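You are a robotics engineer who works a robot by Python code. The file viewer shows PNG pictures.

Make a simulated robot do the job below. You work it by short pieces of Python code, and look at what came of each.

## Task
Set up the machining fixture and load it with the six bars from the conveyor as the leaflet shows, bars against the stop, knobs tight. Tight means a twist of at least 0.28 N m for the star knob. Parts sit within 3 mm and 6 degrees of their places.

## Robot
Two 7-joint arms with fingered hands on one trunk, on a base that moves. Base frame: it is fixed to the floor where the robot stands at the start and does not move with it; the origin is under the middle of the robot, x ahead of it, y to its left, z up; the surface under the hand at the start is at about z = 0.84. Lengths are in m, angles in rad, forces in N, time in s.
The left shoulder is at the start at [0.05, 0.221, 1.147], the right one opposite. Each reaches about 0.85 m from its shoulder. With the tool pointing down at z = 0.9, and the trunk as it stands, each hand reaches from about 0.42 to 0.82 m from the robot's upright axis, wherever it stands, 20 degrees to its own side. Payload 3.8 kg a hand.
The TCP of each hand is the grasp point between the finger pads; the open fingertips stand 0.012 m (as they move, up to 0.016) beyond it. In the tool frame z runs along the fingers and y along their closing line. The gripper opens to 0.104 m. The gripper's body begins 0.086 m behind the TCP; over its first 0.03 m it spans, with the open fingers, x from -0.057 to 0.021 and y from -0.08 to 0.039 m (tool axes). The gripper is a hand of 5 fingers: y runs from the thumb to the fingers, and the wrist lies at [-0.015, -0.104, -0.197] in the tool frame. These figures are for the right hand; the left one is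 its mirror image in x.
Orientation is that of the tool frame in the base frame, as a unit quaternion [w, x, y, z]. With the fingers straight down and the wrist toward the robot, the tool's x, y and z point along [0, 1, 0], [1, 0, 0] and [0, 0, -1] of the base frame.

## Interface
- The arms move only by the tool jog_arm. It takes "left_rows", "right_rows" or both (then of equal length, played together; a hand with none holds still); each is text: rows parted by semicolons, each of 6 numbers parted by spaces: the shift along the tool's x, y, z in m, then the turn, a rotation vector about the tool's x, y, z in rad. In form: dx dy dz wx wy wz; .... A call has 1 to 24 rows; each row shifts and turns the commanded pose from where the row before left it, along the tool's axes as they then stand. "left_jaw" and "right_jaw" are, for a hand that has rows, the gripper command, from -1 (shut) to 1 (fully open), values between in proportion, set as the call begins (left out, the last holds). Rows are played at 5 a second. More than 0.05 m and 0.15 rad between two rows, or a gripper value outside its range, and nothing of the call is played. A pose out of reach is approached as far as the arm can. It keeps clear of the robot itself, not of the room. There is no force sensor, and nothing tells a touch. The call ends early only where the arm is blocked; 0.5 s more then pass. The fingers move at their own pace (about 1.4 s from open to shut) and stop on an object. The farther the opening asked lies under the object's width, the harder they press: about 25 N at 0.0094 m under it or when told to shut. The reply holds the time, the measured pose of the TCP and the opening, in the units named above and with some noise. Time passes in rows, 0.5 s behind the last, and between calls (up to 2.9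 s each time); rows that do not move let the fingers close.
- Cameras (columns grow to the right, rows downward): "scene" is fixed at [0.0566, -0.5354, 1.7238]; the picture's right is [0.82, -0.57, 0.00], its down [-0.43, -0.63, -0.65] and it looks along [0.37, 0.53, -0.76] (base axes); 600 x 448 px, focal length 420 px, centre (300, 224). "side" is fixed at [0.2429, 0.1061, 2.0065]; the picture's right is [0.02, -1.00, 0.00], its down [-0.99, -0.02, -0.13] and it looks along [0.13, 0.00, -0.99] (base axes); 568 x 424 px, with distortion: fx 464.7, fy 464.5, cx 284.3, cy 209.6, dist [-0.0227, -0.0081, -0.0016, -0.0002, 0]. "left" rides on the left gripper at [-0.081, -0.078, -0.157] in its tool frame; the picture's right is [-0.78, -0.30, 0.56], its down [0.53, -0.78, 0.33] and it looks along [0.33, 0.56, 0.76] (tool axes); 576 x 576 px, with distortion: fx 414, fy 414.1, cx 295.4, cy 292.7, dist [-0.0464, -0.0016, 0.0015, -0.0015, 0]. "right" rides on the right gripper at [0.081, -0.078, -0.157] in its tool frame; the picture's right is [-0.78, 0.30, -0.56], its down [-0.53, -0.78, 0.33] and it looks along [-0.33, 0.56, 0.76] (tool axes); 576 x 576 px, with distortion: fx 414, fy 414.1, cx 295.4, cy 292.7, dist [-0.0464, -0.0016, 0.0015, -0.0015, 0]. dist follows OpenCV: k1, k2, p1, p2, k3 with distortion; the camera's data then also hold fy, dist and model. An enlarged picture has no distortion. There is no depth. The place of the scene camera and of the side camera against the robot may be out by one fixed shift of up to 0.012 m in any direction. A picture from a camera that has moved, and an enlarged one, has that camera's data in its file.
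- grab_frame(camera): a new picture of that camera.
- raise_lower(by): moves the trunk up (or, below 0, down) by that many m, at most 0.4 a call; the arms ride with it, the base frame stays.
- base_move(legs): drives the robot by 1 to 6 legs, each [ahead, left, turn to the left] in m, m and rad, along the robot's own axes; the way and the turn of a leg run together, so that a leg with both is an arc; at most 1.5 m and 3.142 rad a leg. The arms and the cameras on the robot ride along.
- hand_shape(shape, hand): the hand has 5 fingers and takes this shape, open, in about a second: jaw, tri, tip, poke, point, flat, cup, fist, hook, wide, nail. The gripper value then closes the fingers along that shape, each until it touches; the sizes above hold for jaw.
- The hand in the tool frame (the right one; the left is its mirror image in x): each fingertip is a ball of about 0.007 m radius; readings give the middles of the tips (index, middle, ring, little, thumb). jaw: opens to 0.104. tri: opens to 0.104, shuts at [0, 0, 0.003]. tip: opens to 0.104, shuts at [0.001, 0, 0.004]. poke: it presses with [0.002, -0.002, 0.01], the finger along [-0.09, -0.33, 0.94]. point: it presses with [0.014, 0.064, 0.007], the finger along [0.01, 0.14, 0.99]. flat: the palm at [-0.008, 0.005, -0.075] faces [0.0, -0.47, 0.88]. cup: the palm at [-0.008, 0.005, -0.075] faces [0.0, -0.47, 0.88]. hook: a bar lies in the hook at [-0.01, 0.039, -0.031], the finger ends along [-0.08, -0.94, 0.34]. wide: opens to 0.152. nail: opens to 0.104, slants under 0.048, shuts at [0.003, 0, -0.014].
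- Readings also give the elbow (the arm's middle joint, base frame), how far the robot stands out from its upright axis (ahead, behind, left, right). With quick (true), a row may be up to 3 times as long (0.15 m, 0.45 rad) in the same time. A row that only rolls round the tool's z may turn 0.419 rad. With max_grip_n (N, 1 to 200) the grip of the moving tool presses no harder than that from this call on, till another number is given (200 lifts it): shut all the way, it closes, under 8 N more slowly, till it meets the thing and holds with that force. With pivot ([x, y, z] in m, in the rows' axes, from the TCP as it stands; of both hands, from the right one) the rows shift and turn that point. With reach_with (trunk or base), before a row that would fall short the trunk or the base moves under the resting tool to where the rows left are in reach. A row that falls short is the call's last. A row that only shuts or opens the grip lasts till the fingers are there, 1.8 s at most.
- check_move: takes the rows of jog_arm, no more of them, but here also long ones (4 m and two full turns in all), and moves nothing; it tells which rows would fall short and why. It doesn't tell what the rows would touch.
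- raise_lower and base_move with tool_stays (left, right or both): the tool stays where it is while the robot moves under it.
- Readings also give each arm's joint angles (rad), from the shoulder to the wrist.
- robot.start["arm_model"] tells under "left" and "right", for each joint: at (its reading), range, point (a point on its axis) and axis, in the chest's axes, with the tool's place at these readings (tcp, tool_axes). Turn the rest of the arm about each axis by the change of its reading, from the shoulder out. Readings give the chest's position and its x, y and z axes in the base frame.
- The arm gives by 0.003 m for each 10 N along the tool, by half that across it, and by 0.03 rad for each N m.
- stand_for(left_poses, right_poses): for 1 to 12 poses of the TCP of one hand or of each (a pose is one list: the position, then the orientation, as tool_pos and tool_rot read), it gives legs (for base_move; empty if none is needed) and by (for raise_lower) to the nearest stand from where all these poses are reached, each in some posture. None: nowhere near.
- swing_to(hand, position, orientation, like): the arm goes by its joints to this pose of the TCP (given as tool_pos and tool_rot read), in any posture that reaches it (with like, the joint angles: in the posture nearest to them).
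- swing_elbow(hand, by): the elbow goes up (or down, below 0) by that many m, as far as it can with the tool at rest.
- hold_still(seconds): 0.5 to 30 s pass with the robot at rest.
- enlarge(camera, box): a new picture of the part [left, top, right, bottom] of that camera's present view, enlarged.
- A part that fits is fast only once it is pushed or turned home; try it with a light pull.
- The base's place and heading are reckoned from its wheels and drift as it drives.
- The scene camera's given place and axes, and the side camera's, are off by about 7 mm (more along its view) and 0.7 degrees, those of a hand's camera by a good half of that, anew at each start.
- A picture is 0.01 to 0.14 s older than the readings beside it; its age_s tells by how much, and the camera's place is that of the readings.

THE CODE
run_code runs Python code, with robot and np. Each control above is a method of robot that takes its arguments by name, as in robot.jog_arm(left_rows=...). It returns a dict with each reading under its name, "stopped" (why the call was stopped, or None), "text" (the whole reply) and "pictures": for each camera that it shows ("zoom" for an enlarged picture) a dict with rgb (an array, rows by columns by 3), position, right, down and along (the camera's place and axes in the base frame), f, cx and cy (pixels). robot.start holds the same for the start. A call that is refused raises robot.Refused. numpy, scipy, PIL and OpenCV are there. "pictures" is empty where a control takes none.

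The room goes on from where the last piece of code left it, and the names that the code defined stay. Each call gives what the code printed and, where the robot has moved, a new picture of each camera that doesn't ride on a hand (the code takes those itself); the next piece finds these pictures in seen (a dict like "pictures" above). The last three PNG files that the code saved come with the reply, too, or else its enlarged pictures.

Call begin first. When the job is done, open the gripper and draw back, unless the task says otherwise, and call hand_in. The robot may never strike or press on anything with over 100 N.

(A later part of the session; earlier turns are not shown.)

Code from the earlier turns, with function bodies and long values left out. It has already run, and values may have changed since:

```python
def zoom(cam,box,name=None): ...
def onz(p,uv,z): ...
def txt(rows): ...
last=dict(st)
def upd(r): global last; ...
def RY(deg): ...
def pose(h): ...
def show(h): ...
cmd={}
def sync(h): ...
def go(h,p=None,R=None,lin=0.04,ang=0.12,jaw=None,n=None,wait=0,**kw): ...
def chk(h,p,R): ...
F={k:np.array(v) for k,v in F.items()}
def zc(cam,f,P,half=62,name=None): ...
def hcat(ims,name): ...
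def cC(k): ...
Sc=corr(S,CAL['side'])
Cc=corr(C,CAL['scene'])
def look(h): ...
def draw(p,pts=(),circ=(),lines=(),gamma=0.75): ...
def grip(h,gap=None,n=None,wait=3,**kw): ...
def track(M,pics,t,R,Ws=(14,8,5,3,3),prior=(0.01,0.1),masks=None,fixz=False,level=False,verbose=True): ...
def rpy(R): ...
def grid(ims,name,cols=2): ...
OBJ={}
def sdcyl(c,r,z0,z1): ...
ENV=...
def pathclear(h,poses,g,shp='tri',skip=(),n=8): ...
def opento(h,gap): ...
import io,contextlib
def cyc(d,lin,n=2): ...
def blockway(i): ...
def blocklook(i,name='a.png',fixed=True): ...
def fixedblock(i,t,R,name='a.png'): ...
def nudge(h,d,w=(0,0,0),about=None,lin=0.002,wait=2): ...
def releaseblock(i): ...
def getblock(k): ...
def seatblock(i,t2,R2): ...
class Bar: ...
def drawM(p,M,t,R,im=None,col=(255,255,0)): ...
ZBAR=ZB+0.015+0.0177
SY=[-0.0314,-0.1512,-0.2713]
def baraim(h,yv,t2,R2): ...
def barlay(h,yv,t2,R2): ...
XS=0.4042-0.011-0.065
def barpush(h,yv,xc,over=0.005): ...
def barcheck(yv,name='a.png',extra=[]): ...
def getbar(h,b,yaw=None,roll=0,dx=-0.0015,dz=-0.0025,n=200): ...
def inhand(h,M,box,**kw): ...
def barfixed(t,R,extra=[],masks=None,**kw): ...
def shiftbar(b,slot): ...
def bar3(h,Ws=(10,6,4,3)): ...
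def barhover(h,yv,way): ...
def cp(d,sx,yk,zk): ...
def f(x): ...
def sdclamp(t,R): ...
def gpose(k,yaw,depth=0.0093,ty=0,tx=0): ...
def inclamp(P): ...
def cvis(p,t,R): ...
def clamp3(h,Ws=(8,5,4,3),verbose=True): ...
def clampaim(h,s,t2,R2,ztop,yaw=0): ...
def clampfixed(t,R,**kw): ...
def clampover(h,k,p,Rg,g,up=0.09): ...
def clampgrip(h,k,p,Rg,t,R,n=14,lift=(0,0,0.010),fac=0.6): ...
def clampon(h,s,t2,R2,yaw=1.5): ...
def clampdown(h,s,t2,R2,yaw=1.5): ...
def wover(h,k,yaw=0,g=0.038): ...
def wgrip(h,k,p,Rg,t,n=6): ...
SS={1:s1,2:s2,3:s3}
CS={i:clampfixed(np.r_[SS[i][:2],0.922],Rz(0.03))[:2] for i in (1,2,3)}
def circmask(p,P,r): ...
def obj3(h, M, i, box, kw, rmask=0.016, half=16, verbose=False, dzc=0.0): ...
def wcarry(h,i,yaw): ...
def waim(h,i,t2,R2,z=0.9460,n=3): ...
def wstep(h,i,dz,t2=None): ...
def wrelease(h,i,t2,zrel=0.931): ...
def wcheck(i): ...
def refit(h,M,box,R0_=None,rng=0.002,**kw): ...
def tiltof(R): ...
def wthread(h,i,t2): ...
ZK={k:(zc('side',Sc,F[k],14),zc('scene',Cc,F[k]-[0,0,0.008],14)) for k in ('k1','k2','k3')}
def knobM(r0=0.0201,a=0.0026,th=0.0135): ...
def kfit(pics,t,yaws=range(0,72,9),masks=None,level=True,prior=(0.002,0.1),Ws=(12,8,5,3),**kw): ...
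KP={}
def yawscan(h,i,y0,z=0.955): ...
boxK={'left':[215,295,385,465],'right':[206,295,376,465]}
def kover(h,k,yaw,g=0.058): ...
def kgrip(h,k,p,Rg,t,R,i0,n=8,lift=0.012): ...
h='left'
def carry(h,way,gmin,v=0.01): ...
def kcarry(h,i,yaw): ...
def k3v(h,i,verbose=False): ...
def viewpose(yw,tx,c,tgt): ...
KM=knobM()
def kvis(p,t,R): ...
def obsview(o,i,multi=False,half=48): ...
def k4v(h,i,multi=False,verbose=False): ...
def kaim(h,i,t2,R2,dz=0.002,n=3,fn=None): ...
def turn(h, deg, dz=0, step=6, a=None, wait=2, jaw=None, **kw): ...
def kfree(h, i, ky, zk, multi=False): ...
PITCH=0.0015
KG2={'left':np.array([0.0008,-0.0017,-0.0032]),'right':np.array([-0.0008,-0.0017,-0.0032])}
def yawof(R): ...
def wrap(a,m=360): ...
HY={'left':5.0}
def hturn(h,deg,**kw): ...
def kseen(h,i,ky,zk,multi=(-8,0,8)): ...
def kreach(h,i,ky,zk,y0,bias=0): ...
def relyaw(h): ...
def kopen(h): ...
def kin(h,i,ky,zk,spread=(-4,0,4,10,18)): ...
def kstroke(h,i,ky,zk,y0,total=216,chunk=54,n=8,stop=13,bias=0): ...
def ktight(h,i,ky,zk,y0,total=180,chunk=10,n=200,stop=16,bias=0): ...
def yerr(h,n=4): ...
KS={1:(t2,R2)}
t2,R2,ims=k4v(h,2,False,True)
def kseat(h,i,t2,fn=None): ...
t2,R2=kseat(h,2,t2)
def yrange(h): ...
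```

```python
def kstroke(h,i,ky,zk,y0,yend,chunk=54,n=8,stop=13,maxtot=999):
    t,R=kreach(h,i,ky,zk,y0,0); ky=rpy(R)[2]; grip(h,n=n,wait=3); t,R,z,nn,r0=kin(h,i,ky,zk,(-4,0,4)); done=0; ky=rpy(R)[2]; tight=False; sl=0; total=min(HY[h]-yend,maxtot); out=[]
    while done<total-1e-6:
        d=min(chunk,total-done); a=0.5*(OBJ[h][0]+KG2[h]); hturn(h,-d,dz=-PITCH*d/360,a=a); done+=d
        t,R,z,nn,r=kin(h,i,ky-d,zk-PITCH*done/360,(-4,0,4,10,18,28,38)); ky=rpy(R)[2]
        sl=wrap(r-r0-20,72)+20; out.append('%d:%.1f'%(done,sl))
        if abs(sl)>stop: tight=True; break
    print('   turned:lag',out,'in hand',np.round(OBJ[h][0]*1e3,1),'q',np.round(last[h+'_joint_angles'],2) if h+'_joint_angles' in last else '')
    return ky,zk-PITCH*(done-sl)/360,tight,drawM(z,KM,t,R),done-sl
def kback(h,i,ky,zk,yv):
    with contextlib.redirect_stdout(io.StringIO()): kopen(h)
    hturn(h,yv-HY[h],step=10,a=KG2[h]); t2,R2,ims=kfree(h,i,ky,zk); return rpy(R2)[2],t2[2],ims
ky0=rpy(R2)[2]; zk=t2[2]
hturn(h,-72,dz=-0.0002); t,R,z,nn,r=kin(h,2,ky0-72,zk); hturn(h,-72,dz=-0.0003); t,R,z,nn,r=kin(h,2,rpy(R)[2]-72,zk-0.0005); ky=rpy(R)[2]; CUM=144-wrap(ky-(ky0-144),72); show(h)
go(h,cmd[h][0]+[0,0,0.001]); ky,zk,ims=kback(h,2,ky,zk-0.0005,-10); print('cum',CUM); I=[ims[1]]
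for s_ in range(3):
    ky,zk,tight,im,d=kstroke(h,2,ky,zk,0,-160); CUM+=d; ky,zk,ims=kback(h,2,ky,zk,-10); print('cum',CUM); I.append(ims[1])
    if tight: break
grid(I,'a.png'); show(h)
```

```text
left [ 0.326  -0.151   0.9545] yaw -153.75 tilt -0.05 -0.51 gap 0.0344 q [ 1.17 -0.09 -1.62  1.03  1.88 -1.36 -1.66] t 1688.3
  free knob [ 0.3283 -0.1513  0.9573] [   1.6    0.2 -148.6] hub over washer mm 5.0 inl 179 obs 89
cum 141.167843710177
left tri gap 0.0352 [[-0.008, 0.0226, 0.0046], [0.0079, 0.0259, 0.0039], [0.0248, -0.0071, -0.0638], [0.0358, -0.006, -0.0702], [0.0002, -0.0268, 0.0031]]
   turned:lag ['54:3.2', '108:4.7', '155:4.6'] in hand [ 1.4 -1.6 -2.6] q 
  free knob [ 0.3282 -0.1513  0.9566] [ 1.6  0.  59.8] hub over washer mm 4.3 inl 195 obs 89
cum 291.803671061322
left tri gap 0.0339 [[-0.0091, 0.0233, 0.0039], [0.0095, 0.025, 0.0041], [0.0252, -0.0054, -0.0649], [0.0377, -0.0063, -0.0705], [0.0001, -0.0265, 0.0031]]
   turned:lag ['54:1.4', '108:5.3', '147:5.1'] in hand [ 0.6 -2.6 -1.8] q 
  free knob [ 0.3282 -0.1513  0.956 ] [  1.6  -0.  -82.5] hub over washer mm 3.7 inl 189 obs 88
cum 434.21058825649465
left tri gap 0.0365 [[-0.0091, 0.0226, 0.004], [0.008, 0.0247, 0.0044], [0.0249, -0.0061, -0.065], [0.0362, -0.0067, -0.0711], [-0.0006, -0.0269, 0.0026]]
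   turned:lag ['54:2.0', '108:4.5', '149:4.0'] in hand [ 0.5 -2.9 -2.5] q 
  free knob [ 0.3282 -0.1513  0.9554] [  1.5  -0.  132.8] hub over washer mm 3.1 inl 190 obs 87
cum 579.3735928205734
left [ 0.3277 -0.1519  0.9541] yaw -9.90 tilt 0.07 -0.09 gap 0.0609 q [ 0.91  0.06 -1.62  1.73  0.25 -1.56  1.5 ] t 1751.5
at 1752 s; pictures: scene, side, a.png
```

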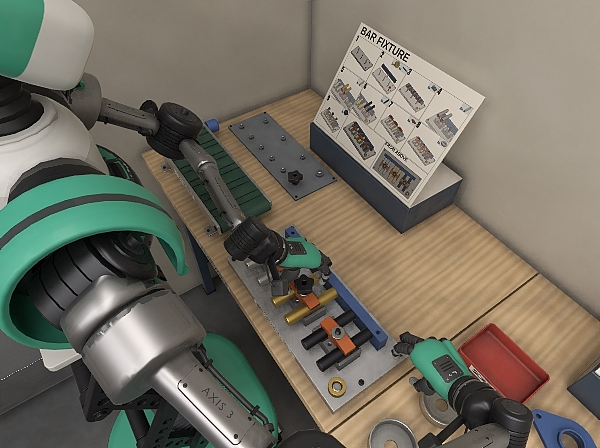

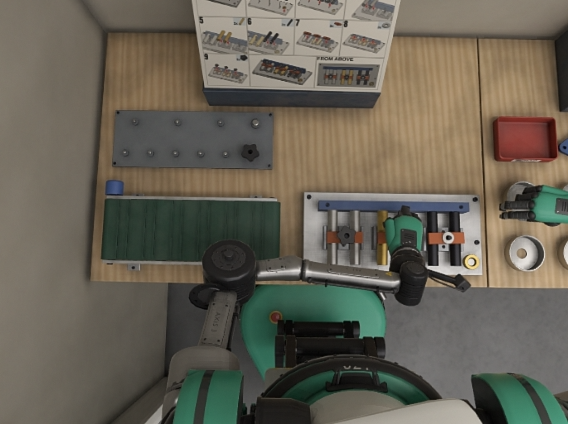

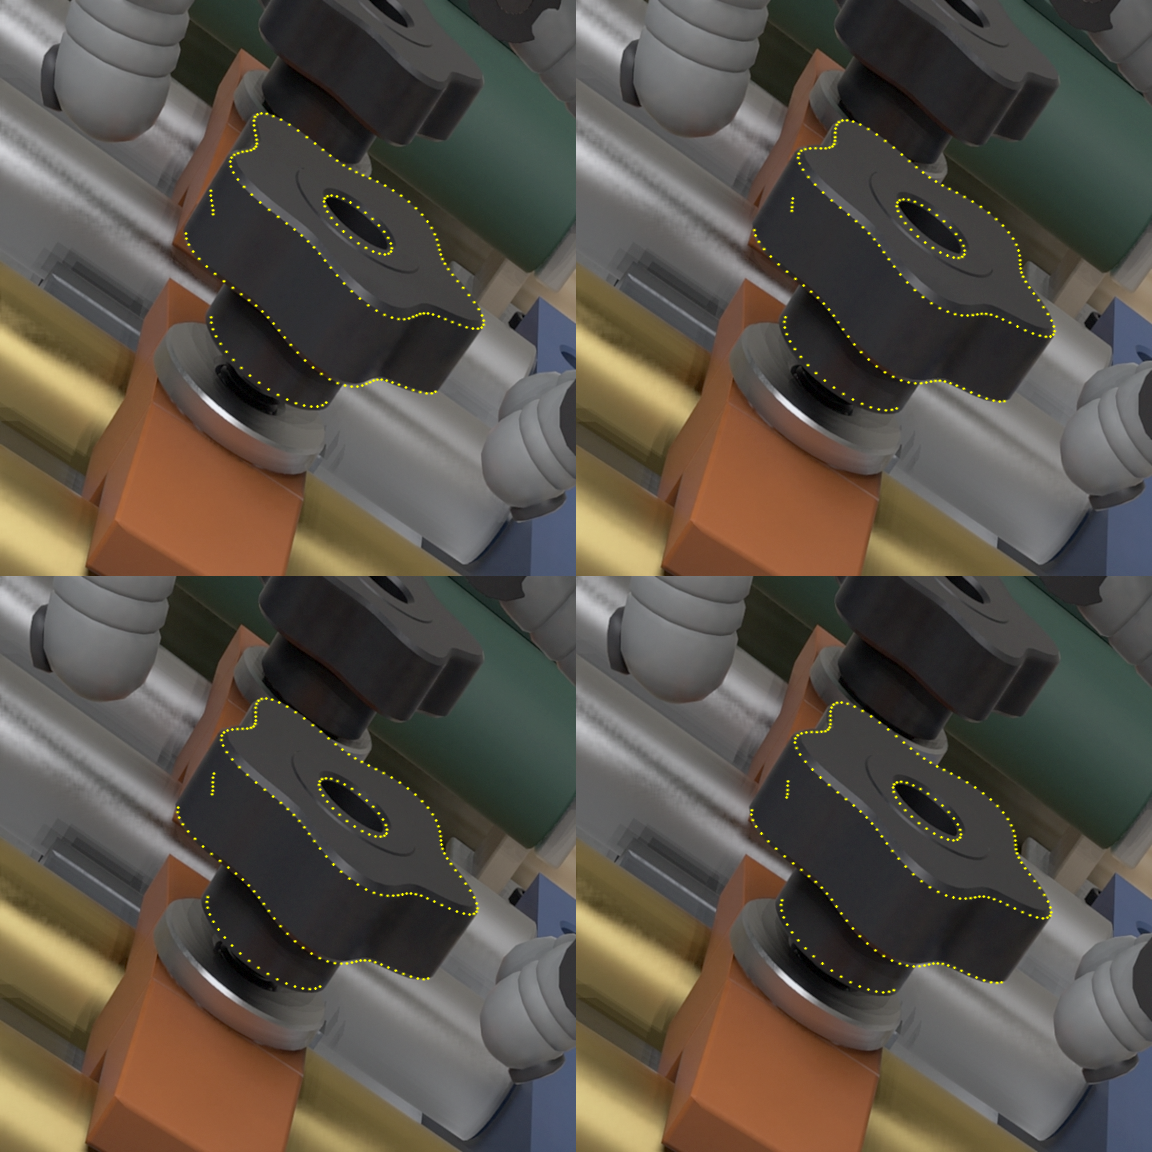

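```python
I=[]
for s_ in range(7):
    ky,zk,tight,im,d=kstroke(h,2,ky,zk,0,-160,chunk=54 if CUM<1250 else 20,stop=13 if CUM<1250 else 9); CUM+=d; ky,zk,ims=kback(h,2,ky,zk,-10); print('cum',CUM); I.append(ims[1])
    if tight or CUM>1440: break
grid(I[-4:],'a.png'); show(h)
```

```text
left tri gap 0.0351 [[-0.0087, 0.0231, 0.0037], [0.0097, 0.0261, 0.004], [0.0245, -0.0047, -0.0649], [0.036, -0.0057, -0.0693], [-0.0004, -0.0269, 0.0033]]
   turned:lag ['54:2.7', '108:4.2', '148:4.1'] in hand [ 1.4 -2.  -2. ] q 
  free knob [ 0.3282 -0.1513  0.9548] [  1.6   0.  -11.8] hub over washer mm 2.5 inl 192 obs 89
cum 723.8116914281682
left tri gap 0.0349 [[-0.0089, 0.0223, 0.0044], [0.0086, 0.0267, 0.0042], [0.025, -0.0064, -0.0647], [0.0366, -0.0063, -0.0703], [-0.0008, -0.0276, 0.0025]]
   turned:lag ['54:5.7', '108:7.2', '148:6.8'] in hand [ 0.9 -2.9 -3.2] q 
  free knob [ 0.3282 -0.1513  0.9542] [   1.6    0.  -154.1] hub over washer mm 1.9 inl 195 obs 89
cum 865.2825159901854
left tri gap 0.037 [[-0.0094, 0.0245, 0.004], [0.0083, 0.0264, 0.0036], [0.0249, -0.0064, -0.0639], [0.0376, -0.0067, -0.0701], [0.0002, -0.0271, 0.0025]]
   turned:lag ['54:3.9', '108:4.3', '149:5.6'] in hand [ 0.5 -2.3 -3. ] q 
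  free knob [ 0.3282 -0.1513  0.9536] [ 1.6  0.  61.3] hub over washer mm 1.3 inl 192 obs 86
cum 1009.4644477046218
left tri gap 0.0359 [[-0.008, 0.0236, 0.0035], [0.0079, 0.0254, 0.0045], [0.0251, -0.0061, -0.0654], [0.0356, -0.0054, -0.069], [0.0003, -0.0265, 0.003]]
   turned:lag ['54:2.2', '108:4.1', '148:4.2'] in hand [ 0.7 -2.8 -3.6] q 
  free knob [ 0.3282 -0.1513  0.953 ] [  1.5  -0.1 -83.7] hub over washer mm 0.7 inl 206 obs 86
cum 1154.1857571387823
left tri gap 0.037 [[-0.0087, 0.0237, 0.0041], [0.0088, 0.0267, 0.0046], [0.025, -0.0065, -0.0636], [0.0365, -0.0058, -0.0691], [-0.0002, -0.027, 0.0028]]
   turned:lag ['54:2.5', '108:3.7', '148:5.8'] in hand [ 0.5 -2.9 -3.2] q 
  free knob [ 0.3282 -0.1513  0.9524] [  1.6  -0.  132.9] hub over washer mm 0.1 inl 188 obs 89
cum 1296.8180378180969
left tri gap 0.0351 [[-0.008, 0.0233, 0.0043], [0.0079, 0.0242, 0.0042], [0.0256, -0.0056, -0.0652], [0.0366, -0.0059, -0.0703], [0.0, -0.0267, 0.0024]]
   turned:lag ['20:2.6', '40:1.5', '60:2.1', '80:2.7', '100:4.0', '120:5.4', '140:7.6', '148:7.2'] in hand [ 0.1 -3.2 -3.8] q 
  free knob [ 0.3282 -0.1513  0.952 ] [ 1.6  0.  -8.4] hub over washer mm -0.3 inl 193 obs 90
cum 1438.0172899986455
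left tri gap 0.0356 [[-0.0091, 0.0229, 0.0038], [0.008, 0.0246, 0.004], [0.025, -0.0058, -0.0655], [0.0366, -0.0054, -0.0699], [0.0, -0.0265, 0.0023]]
   turned:lag ['20:6.9', '40:9.9'] in hand [ 2.1 -2.3 -3.1] q 
  free knob [ 0.3283 -0.1515  0.9519] [  1.4  -0.7 -38.7] hub over washer mm -0.4 inl 180 obs 86
cum 1468.0688449428023
left [ 0.3282 -0.153   0.949 ] yaw -9.66 tilt -0.15 0.18 gap 0.06 q [ 0.84  0.06 -1.58  1.72  0.2  -1.55  1.46] t 1878.1
at 1878 s; pictures: scene, side, a.png
```

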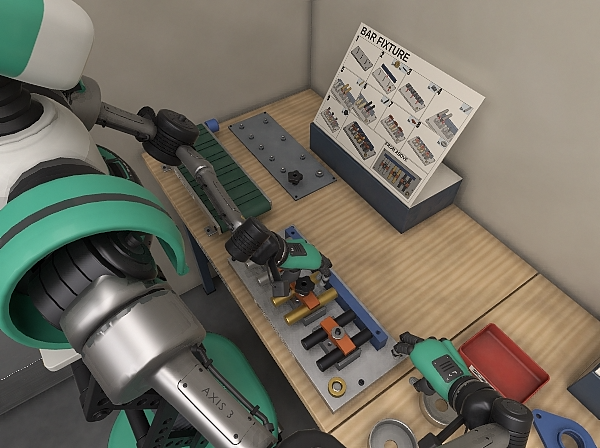

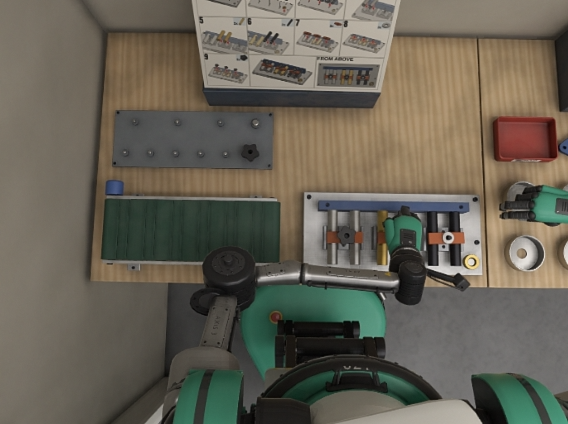

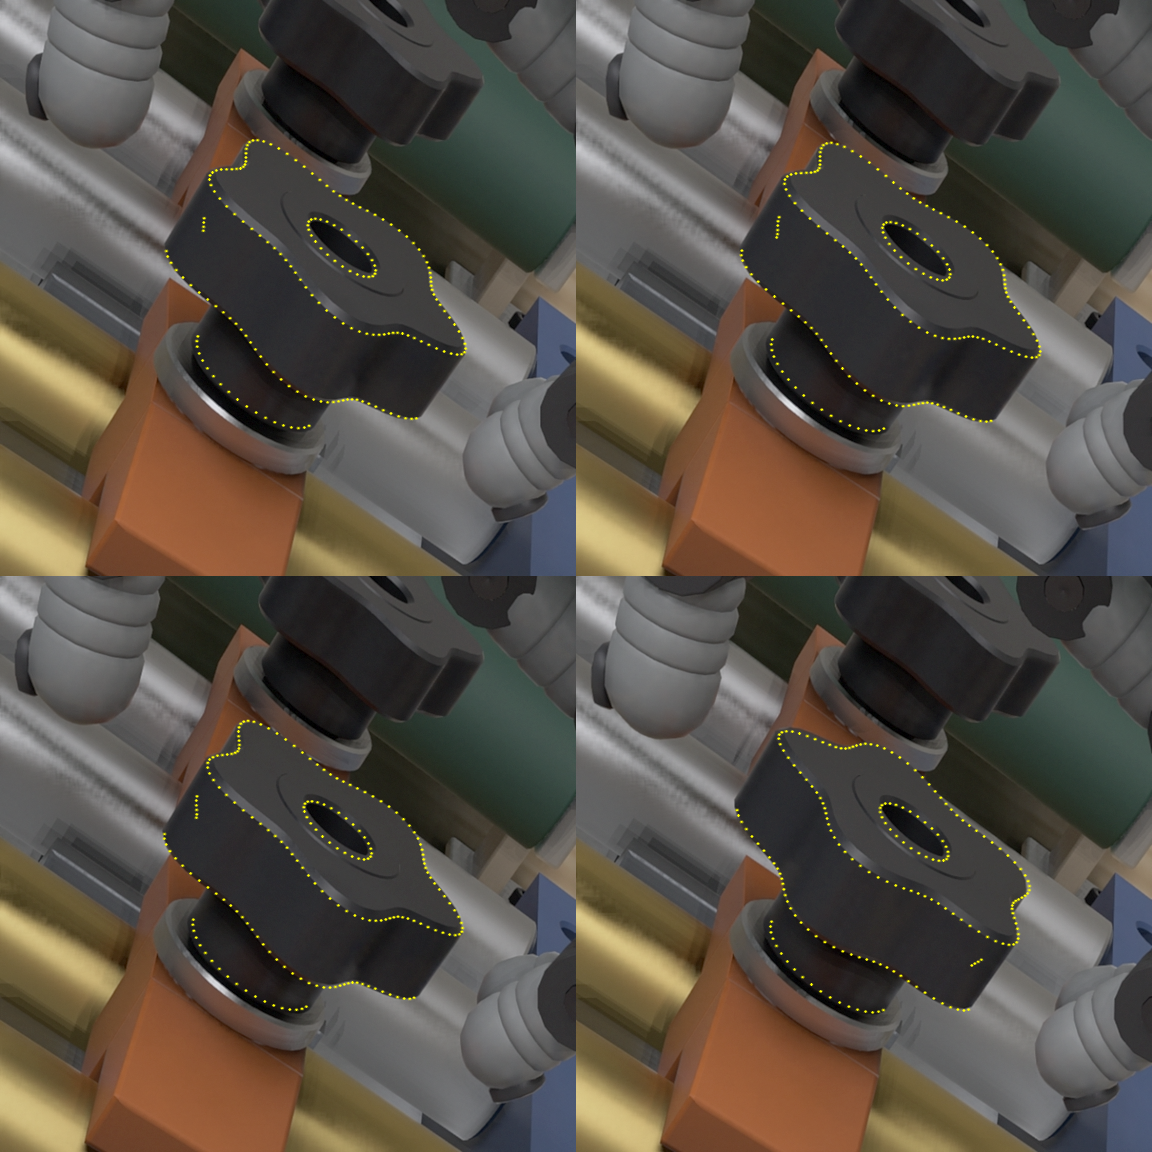

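```python
sync(h); HY[h]+=wrap(yawof(cmd[h][1])-HY[h])
ky,I,log=ktight(h,2,ky,zk,-30,total=120); zo,n=obsview('right',2); hcat(I+[draw(zo)],'a.png')
def krelease(h):
    e1=yerr(h); hturn(h,4,step=2,a=OBJ[h][0]); kopen(h); hturn(h,-4,step=2,a=OBJ[h][0]); e0=yerr(h); print('loaded',e1,'free',e0,'twist N m %.2f'%(np.radians(e1[2]-e0[2])/0.03))
krelease(h)
```

```text
left tri gap 0.0322 [[-0.0088, 0.0224, 0.0035], [0.0086, 0.0253, 0.0037], [0.0257, -0.0049, -0.0651], [0.0368, -0.006, -0.0705], [0.0007, -0.0259, 0.0034]]
   gripped: knob moved -0.5 rel -0.1
   hand 10 knob 2.6 (step 2.1) lag 7.4 yaw err 0.24 in hand [ 0.3 -0.9 -2.6] gap 0.0305 fit 45 [ -8.5  22.7   8.9  23.3  -3.2 -24.5]
   hand 20 knob 15.6 (step 13.0) lag 4.3 yaw err 0.13 in hand [ 0.8 -1.  -2.8] gap 0.0307 fit 50 [ -9.5  21.7   8.9  23.3  -1.1 -25.8]
   hand 30 knob 25.0 (step 9.3) lag 4.8 yaw err 0.34 in hand [ 1.  -1.2 -2.7] gap 0.0307 fit 54 [ -9.5  21.7   8.9  23.3  -1.1 -25.8]
   hand 40 knob 35.3 (step 10.3) lag 4.6 yaw err 0.37 in hand [ 1.3 -1.  -2.7] gap 0.0307 fit 53 [ -9.5  21.7   8.9  23.3   0.3 -27.3]
   hand 50 knob 44.3 (step 9.1) lag 5.5 yaw err 0.38 in hand [ 1.1 -1.6 -3.3] gap 0.031 fit 48 [ -8.   22.5   8.9  23.3   0.3 -27.3]
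   hand 60 knob 53.6 (step 9.3) lag 6.2 yaw err 0.40 in hand [ 1.2 -1.8 -3.5] gap 0.0309 fit 51 [ -8.   22.5   8.9  23.3   0.3 -27.3]
   hand 70 knob 62.8 (step 9.2) lag 6.6 yaw err 0.72 in hand [ 1.4 -1.4 -2.8] gap 0.0309 fit 51 [ -8.   22.5   8.9  23.3   0.3 -27.3]
   hand 80 knob 71.8 (step 9.0) lag 7.8 yaw err 0.54 in hand [ 1.6 -1.  -2.2] gap 0.0309 fit 46 [ -9.3  21.7   8.9  23.3   0.3 -27.3]
   hand 90 knob 80.0 (step 8.2) lag 9.4 yaw err 0.85 in hand [ 1.1 -2.  -3.5] gap 0.0308 fit 45 [ -9.3  21.7   8.9  23.3   0.3 -27.3]
   hand 100 knob 89.0 (step 9.0) lag 10.3 yaw err 0.76 in hand [ 1.6 -1.3 -1.5] gap 0.0308 fit 49 [ -9.3  21.7   8.3  23.3  -0.9 -26.2]
   hand 110 knob 96.5 (step 7.5) lag 12.6 yaw err 1.12 in hand [ 1.8 -1.5 -1.5] gap 0.0308 fit 51 [ -9.6  21.3   7.7  22.9  -0.9 -26.2]
   hand 120 knob 101.5 (step 5.0) lag 17.4 yaw err 1.09 in hand [ 1.2 -1.8 -2.1] gap 0.0309 fit 63 [ -8.7  22.    9.2  23.1  -3.4 -26.1]
left tri gap 0.06 [[-0.0085, 0.0388, 0.0043], [0.009, 0.0384, 0.0034], [0.0249, -0.007, -0.0551], [0.0363, -0.0078, -0.0615], [0.0002, -0.0393, 0.0025]]
loaded [-0.0482 -0.2526  1.0919] free [-0.0761 -0.0901 -0.1473] twist N m 0.72
at 1911 s; pictures: scene, side, a.png
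```

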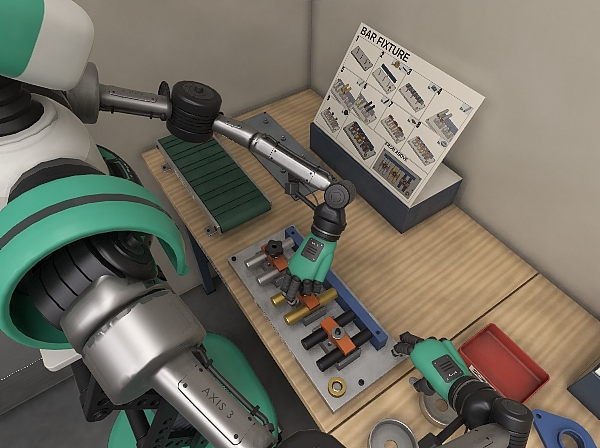

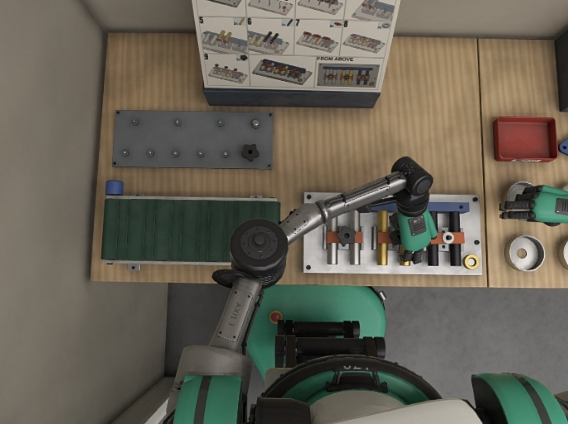

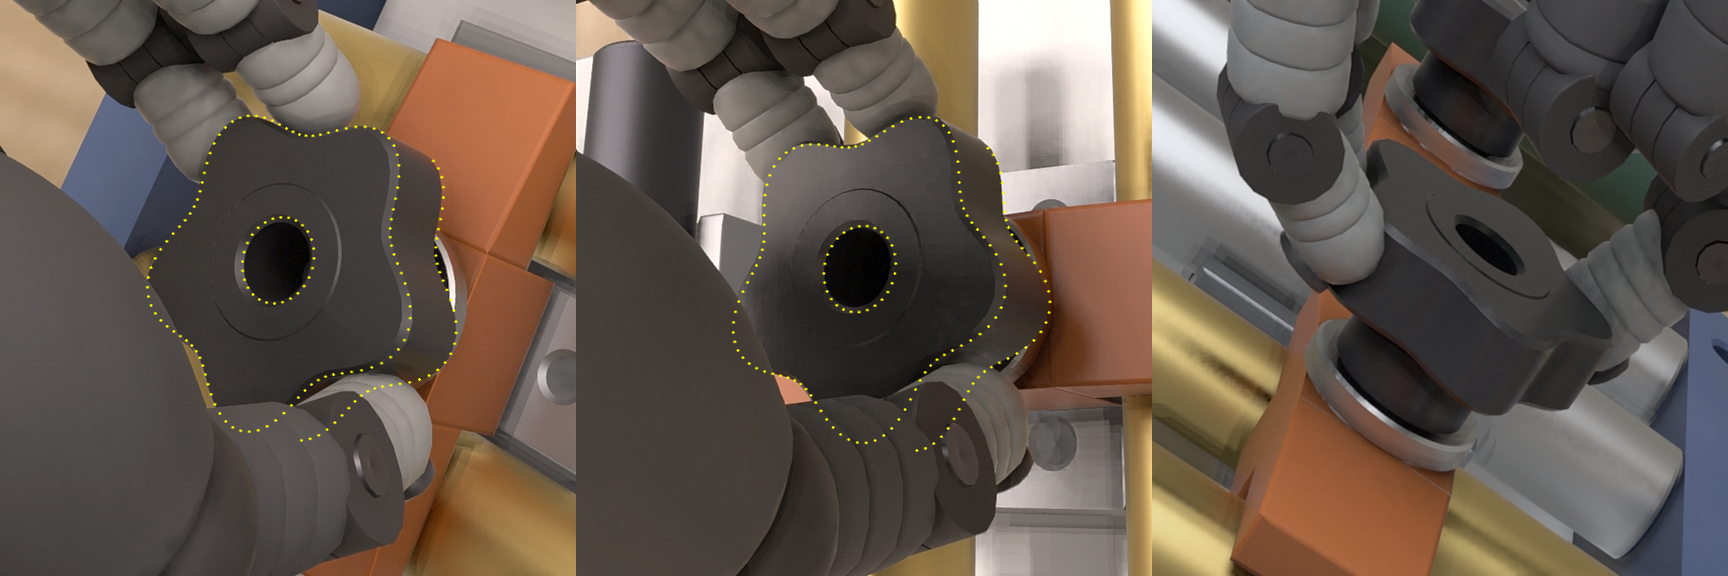

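```python
go(h,cmd[h][0]+[0,0,0.045],lin=0.01); hturn(h,-30-HY[h],step=10,a=KG2[h]); go(h,(0.44,0.10,1.03),RY(-25)); go(h,(0.46,0.36,1.04),RY(-20)); sync(h)
t2,R2,ims=kfree(h,2,ky,zk-0.0002); KS[2]=(t2,R2)
t,R,i2=clampfixed(*CS[2]); CS[2]=(t,R)
for s_ in (1,-1): barfixed(np.array([XS,SY[1]+s_*0.027,ZBAR]),np.eye(3),level=True)
grid(ims+i2,'b.png'); ENV['K2']=sdcyl(SS[2],0.023,0.927,0.953)
sync('right')
for yw,tx,c in [(75,-20,(0.25,-0.63,1.09)),(70,-20,(0.24,-0.62,1.09))]:
    p_,R_,uv=viewpose(yw,tx,c,SS[3]); c_=chk('right',p_,R_); pc=pathclear('right',[cmd['right'],(p_,R_)],0.036); print(p_,uv,c_,pc)
    if c_.startswith('every') and pc[0]>20: go('right',p_,R_,lin=0.02,wait=2); break
show('right'); print(last['right_elbow']); show(h); sync(h)
ZK['k3']=(zc('side',Sc,F['k3'],14),zc('scene',Cc,F['k3']-[0,0,0.008],14)); KP['k3']=track(KM,list(ZK['k3']),*KP['k3'],Ws=(6,4,3),prior=(0.002,0.05))
KG=np.array([0.0002,-0.0015,-0.0038])
kgrip(h,'k3',*kover(h,'k3',rpy(KP['k3'][1])[2]-72))
```

```text
free knob [ 0.328  -0.1514  0.9519] [   1.6   -0.2 -140. ] hub over washer mm -0.4 inl 289 obs 62
track [ 0.3281 -0.1506  0.9214] rot deg [0.43 0.41 1.15]  inl ['115/230', '137/231']
track [ 0.3286 -0.1241  0.8948] rot deg [ 0.    0.   -1.21]  inl ['129/166', '116/166']
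track [ 0.3281 -0.1781  0.8948] rot deg [ 0.    0.   -1.22]  inl ['116/166', '143/166']
[ 0.3611 -0.5283  0.9691] [208.3971 121.9409] every row is in reach (73.1, 'rail')
right [ 0.3601 -0.5281  0.9694] yaw 74.57 tilt 19.63 -5.33 gap 0.0338 q [ 0.69  1.11 -0.92  0.52  2.41 -1.7  -2.13] t 1921.6
[0.1201, -0.4716, 1.2411]
left [0.4628 0.358  1.0423] yaw -20.27 tilt 0.07 -0.09 gap 0.0602 q [ 1.28  1.47 -1.57  1.86  1.4  -0.65  0.09] t 1921.6
track [0.5379 0.198  0.882 ] rot deg [ 0.37 -0.87 39.65]  inl ['100/169', '103/176']
every row is in reach (18.7, 'tray')
left [0.5392 0.198  0.8975] yaw -32.36 tilt 0.06 -0.10 gap 0.0575 q [ 1.13  0.83 -1.67  1.39  1.23 -0.46  0.14] t 1925.2
left tri gap 0.0575 [[-0.0081, 0.0358, 0.004], [0.0094, 0.0353, 0.0041], [0.0249, -0.007, -0.0551], [0.0363, -0.0078, -0.0615], [-0.0002, -0.0375, 0.0037]]
track [0.5369 0.1982 0.8843] rot deg [ 0.   -0.   39.98]  inl ['117/165']
off [-0.0009  0.0001  0.0023]
left [0.5376 0.198  0.88  ] yaw -32.36 tilt 0.06 -0.10 gap 0.0575 q [ 1.1   0.8  -1.67  1.35  1.22 -0.44  0.14] t 1928.1
track [0.5374 0.1991 0.8833] rot deg [ 0.13  0.06 40.01]  inl ['107/164']
   in hand [ 0.35 -1.1  -3.62] [ 0.   -0.   -0.11] gap 0.0575
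left tri gap 0.0361 [[-0.0096, 0.0228, 0.004], [0.0096, 0.0242, 0.0033], [0.025, -0.005, -0.0644], [0.0363, -0.005, -0.0706], [-0.0001, -0.028, 0.0026]]
[71, 71, 64, 71, 47, 49, 68, 65, 58] [0.5364 0.2001 0.8827] [ 0.4 -0.3 43. ] in hand [ 1.3 -1.7 -1.3]
track [0.5374 0.199  0.8929] rot deg [ 0.8   0.19 41.89]  inl ['65/110']
   in hand [ 1.6  -1.64 -1.47] [0.62 0.13 1.  ] gap 0.0354
track [0.5375 0.1988 0.8924] rot deg [ 1.19  0.4  42.46]  inl ['73/112']
   in hand [ 1.68 -1.44 -1.1 ] [ 0.38  0.24 -0.58] gap 0.0357
left tri gap 0.0357 [[-0.009, 0.0218, 0.0041], [0.0092, 0.0236, 0.004], [0.0247, -0.0051, -0.0658], [0.0363, -0.005, -0.0706], [0.0001, -0.0283, 0.0026]]
at 1936 s; pictures: scene, side, b.png, a.png
```

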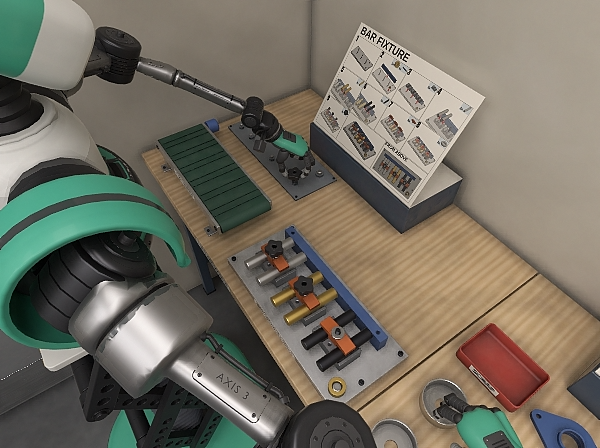

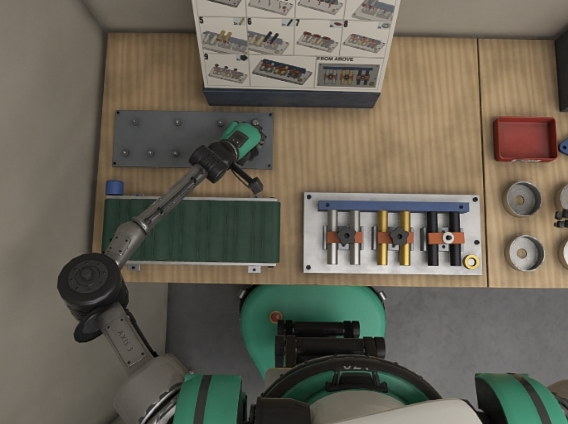

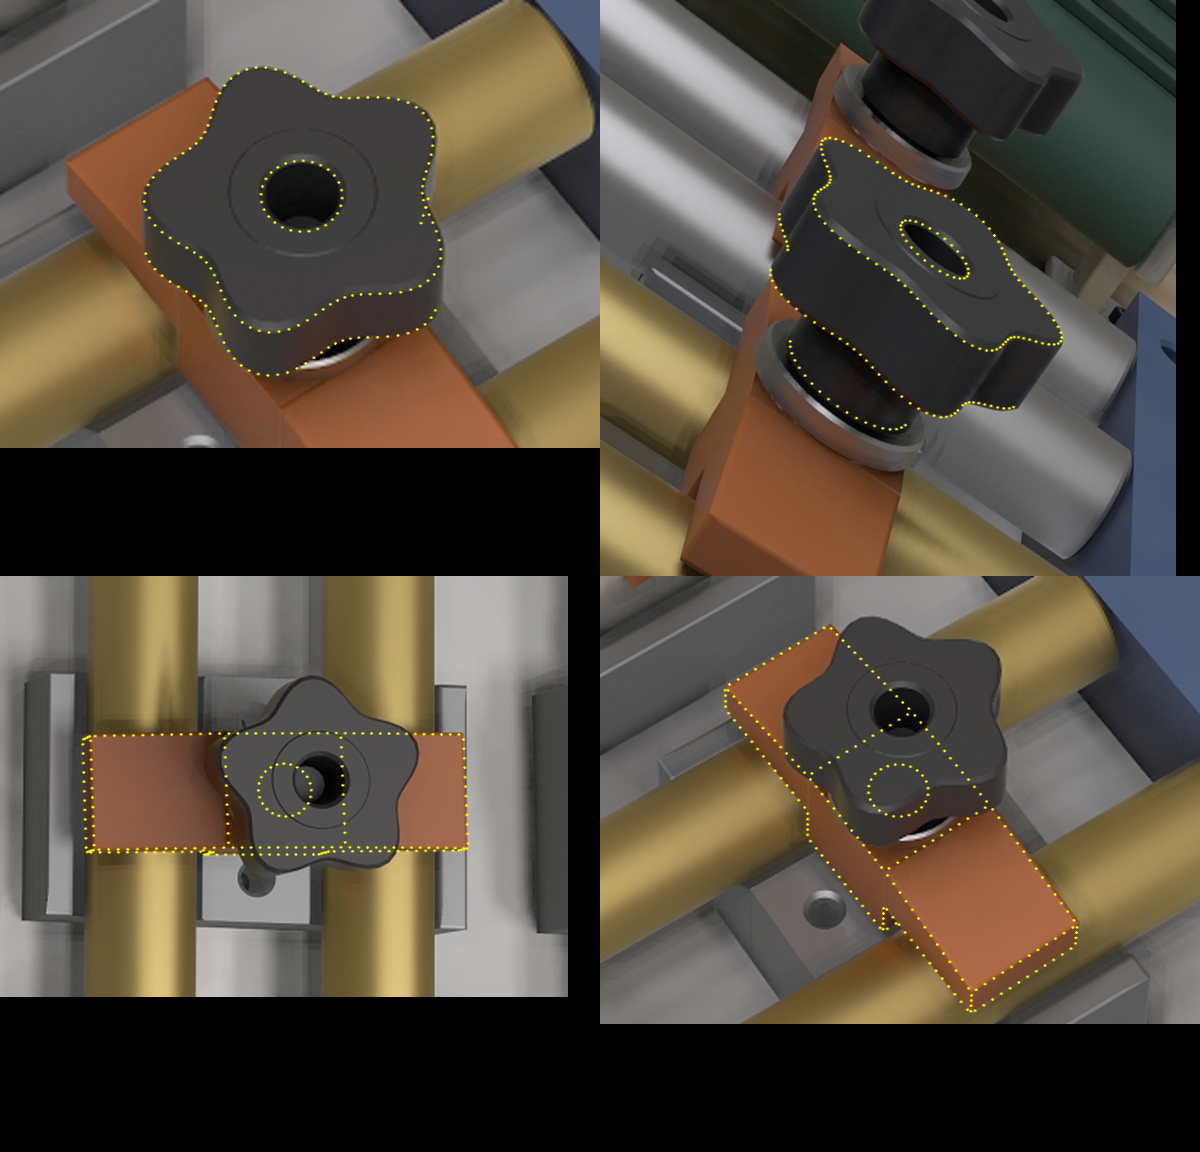

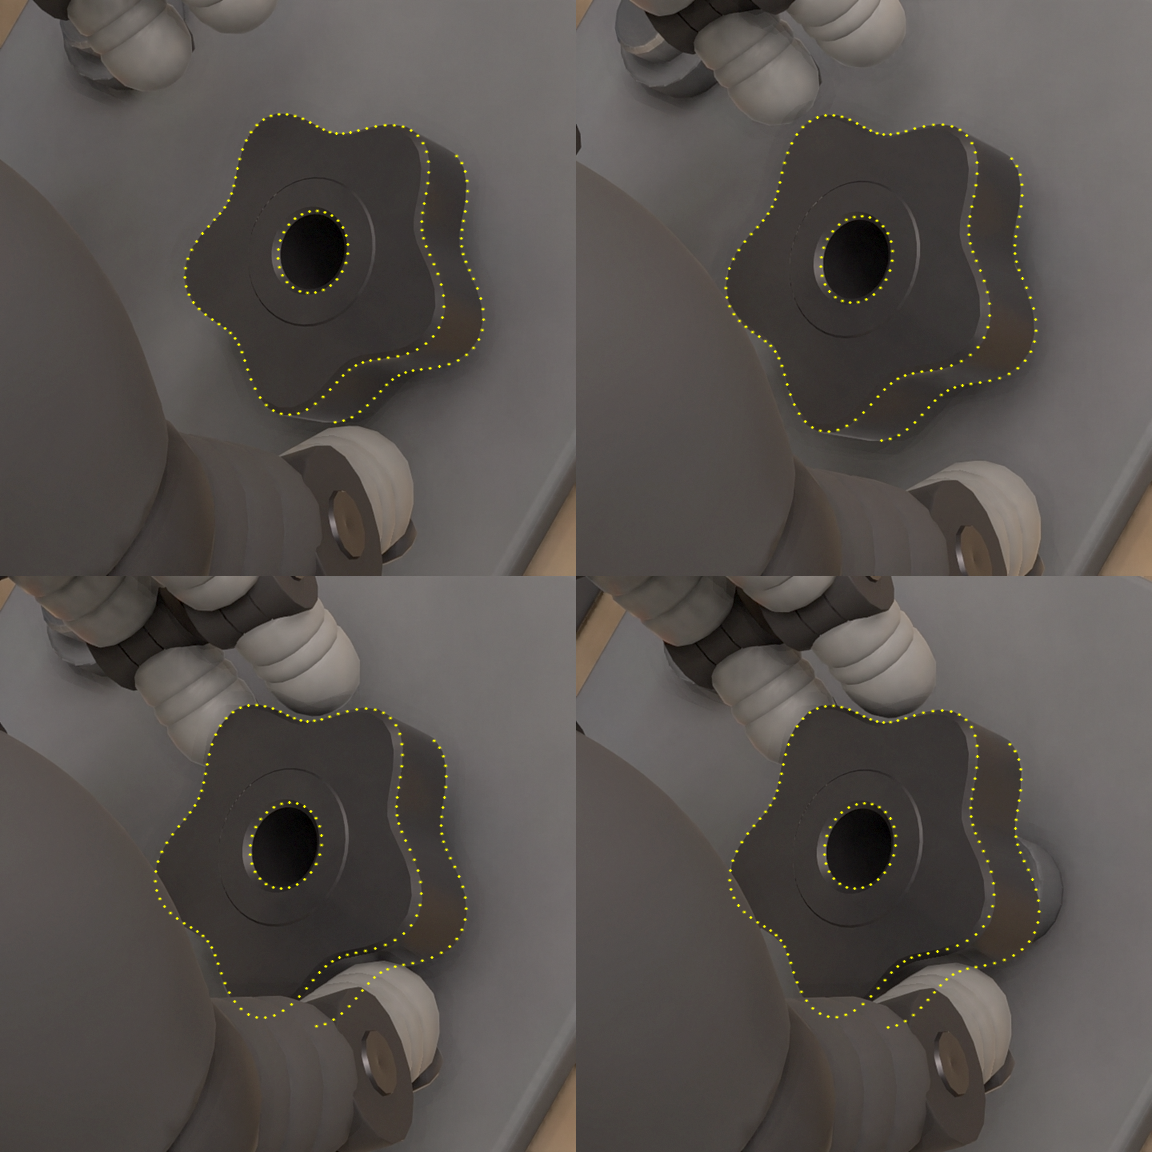

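```python
kcarry(h,3,-10); sync(h); HY[h]=yawof(cmd[h][1]); refit(h,KM,boxK[h],rng=0.001); t2,R2,ims=k4v(h,3,True,True); hcat(ims,'b.png')
assert np.linalg.norm((t2-SS[3])[:2])<0.006
t2,R2=kaim(h,3,t2,R2); show(h); print(yrange(h))
```

```text
every row is in reach (13.6, 'st3')
0.0357 0.0001 Traceback (most recent call last):
  File "code187", line 1, in <module>
    kcarry(h,3,-10); sync(h); HY[h]=yawof(cmd[h][1]); refit(h,KM,boxK[h],rng=0.001); t2,R2,ims=k4v(h,3,True,True); hcat(ims,'b.png')
    ~~~~~~^^^^^^^^^
  File "code167", line 13, in kcarry
    carry(h,way,0.026)
    ~~~~~^^^^^^^^^^^^^
  File "code167", line 7, in carry
    if g<gmin: raise RuntimeError('slipping')
               ^^^^^^^^^^^^^^^^^^^^^^^^^^^^^^
RuntimeError: slipping
at 1940 s; pictures: scene, side
```

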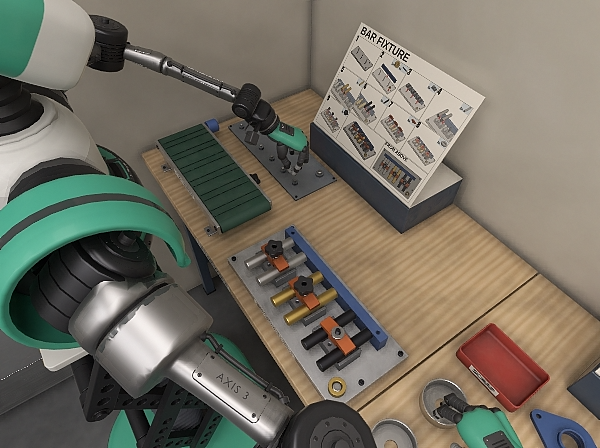

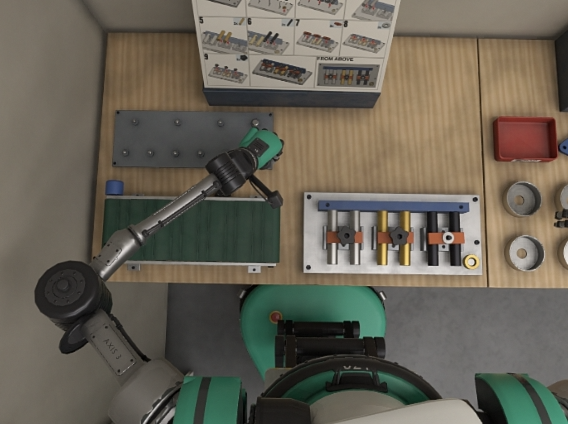

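```python
opento(h,0.058); go(h,(0.50,0.05,1.04),RY(-35)); go(h,(0.55,-0.05,1.06),RY(-50)); show(h)
a=[draw(zoom('scene',[215,140,305,207])),draw(zoom('side',[180,135,290,217]))]
upd(robot.hold_still(seconds=2)); a+=[draw(zoom('scene',[235,160,280,194]))]
hcat(a,'a.png')
```

```text
left tri gap 0.057 [[-0.0082, 0.0369, 0.0033], [0.0094, 0.0361, 0.004], [0.0255, -0.0073, -0.0557], [0.0358, -0.0078, -0.0618], [-0.0004, -0.0373, 0.0039]]
left [ 0.5496 -0.0491  1.0588] yaw -50.01 tilt 0.00 0.00 gap 0.057 q [ 1.37  0.36 -1.53  1.34  1.3  -0.85  0.15] t 1944.1
at 1946 s; pictures: scene, side, a.png
```

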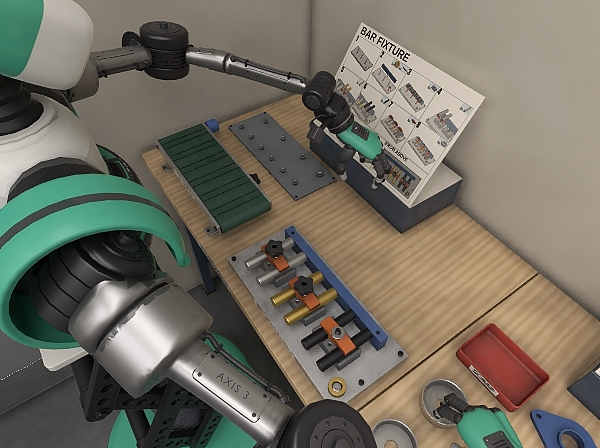

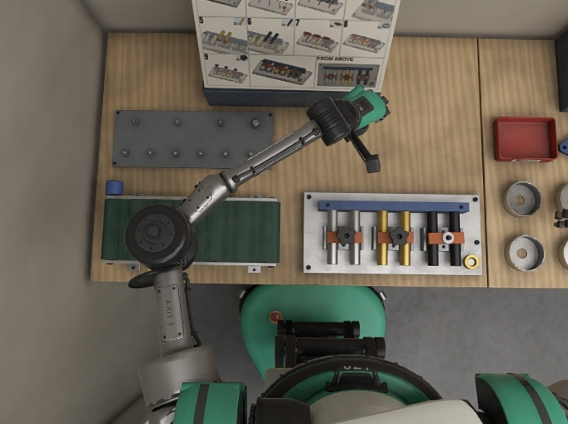

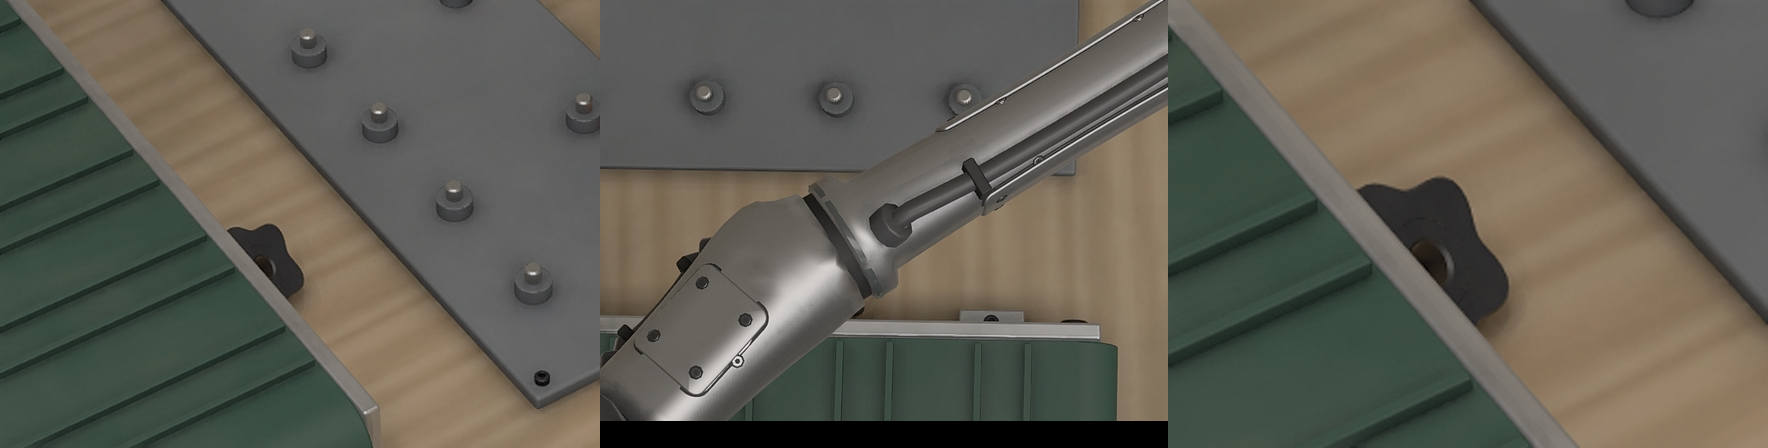

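```python
go(h,(0.52,0.20,1.06),RY(-30)); go(h,(0.52,0.44,1.05),RY(-35)); show(h); print(last['left_elbow'])
P0=np.ravel(onz(Cc,(256,179),0.862)); print(P0)
zs_=zc('side',Sc,P0,22); zq_=zc('scene',Cc,P0,20); fl=look(h)
hcat([draw(zs_),draw(zq_),draw(fl)],'a.png')
```

```text
left [0.5181 0.4408 1.0496] yaw -34.72 tilt -0.25 -0.26 gap 0.057 q [ 1.18  1.27 -1.35  1.31  1.96 -0.87 -0.79] t 1950.1
[0.1166, 0.4913, 1.309]
[0.447  0.2669 0.862 ]
at 1950 s; pictures: scene, side, a.png
```

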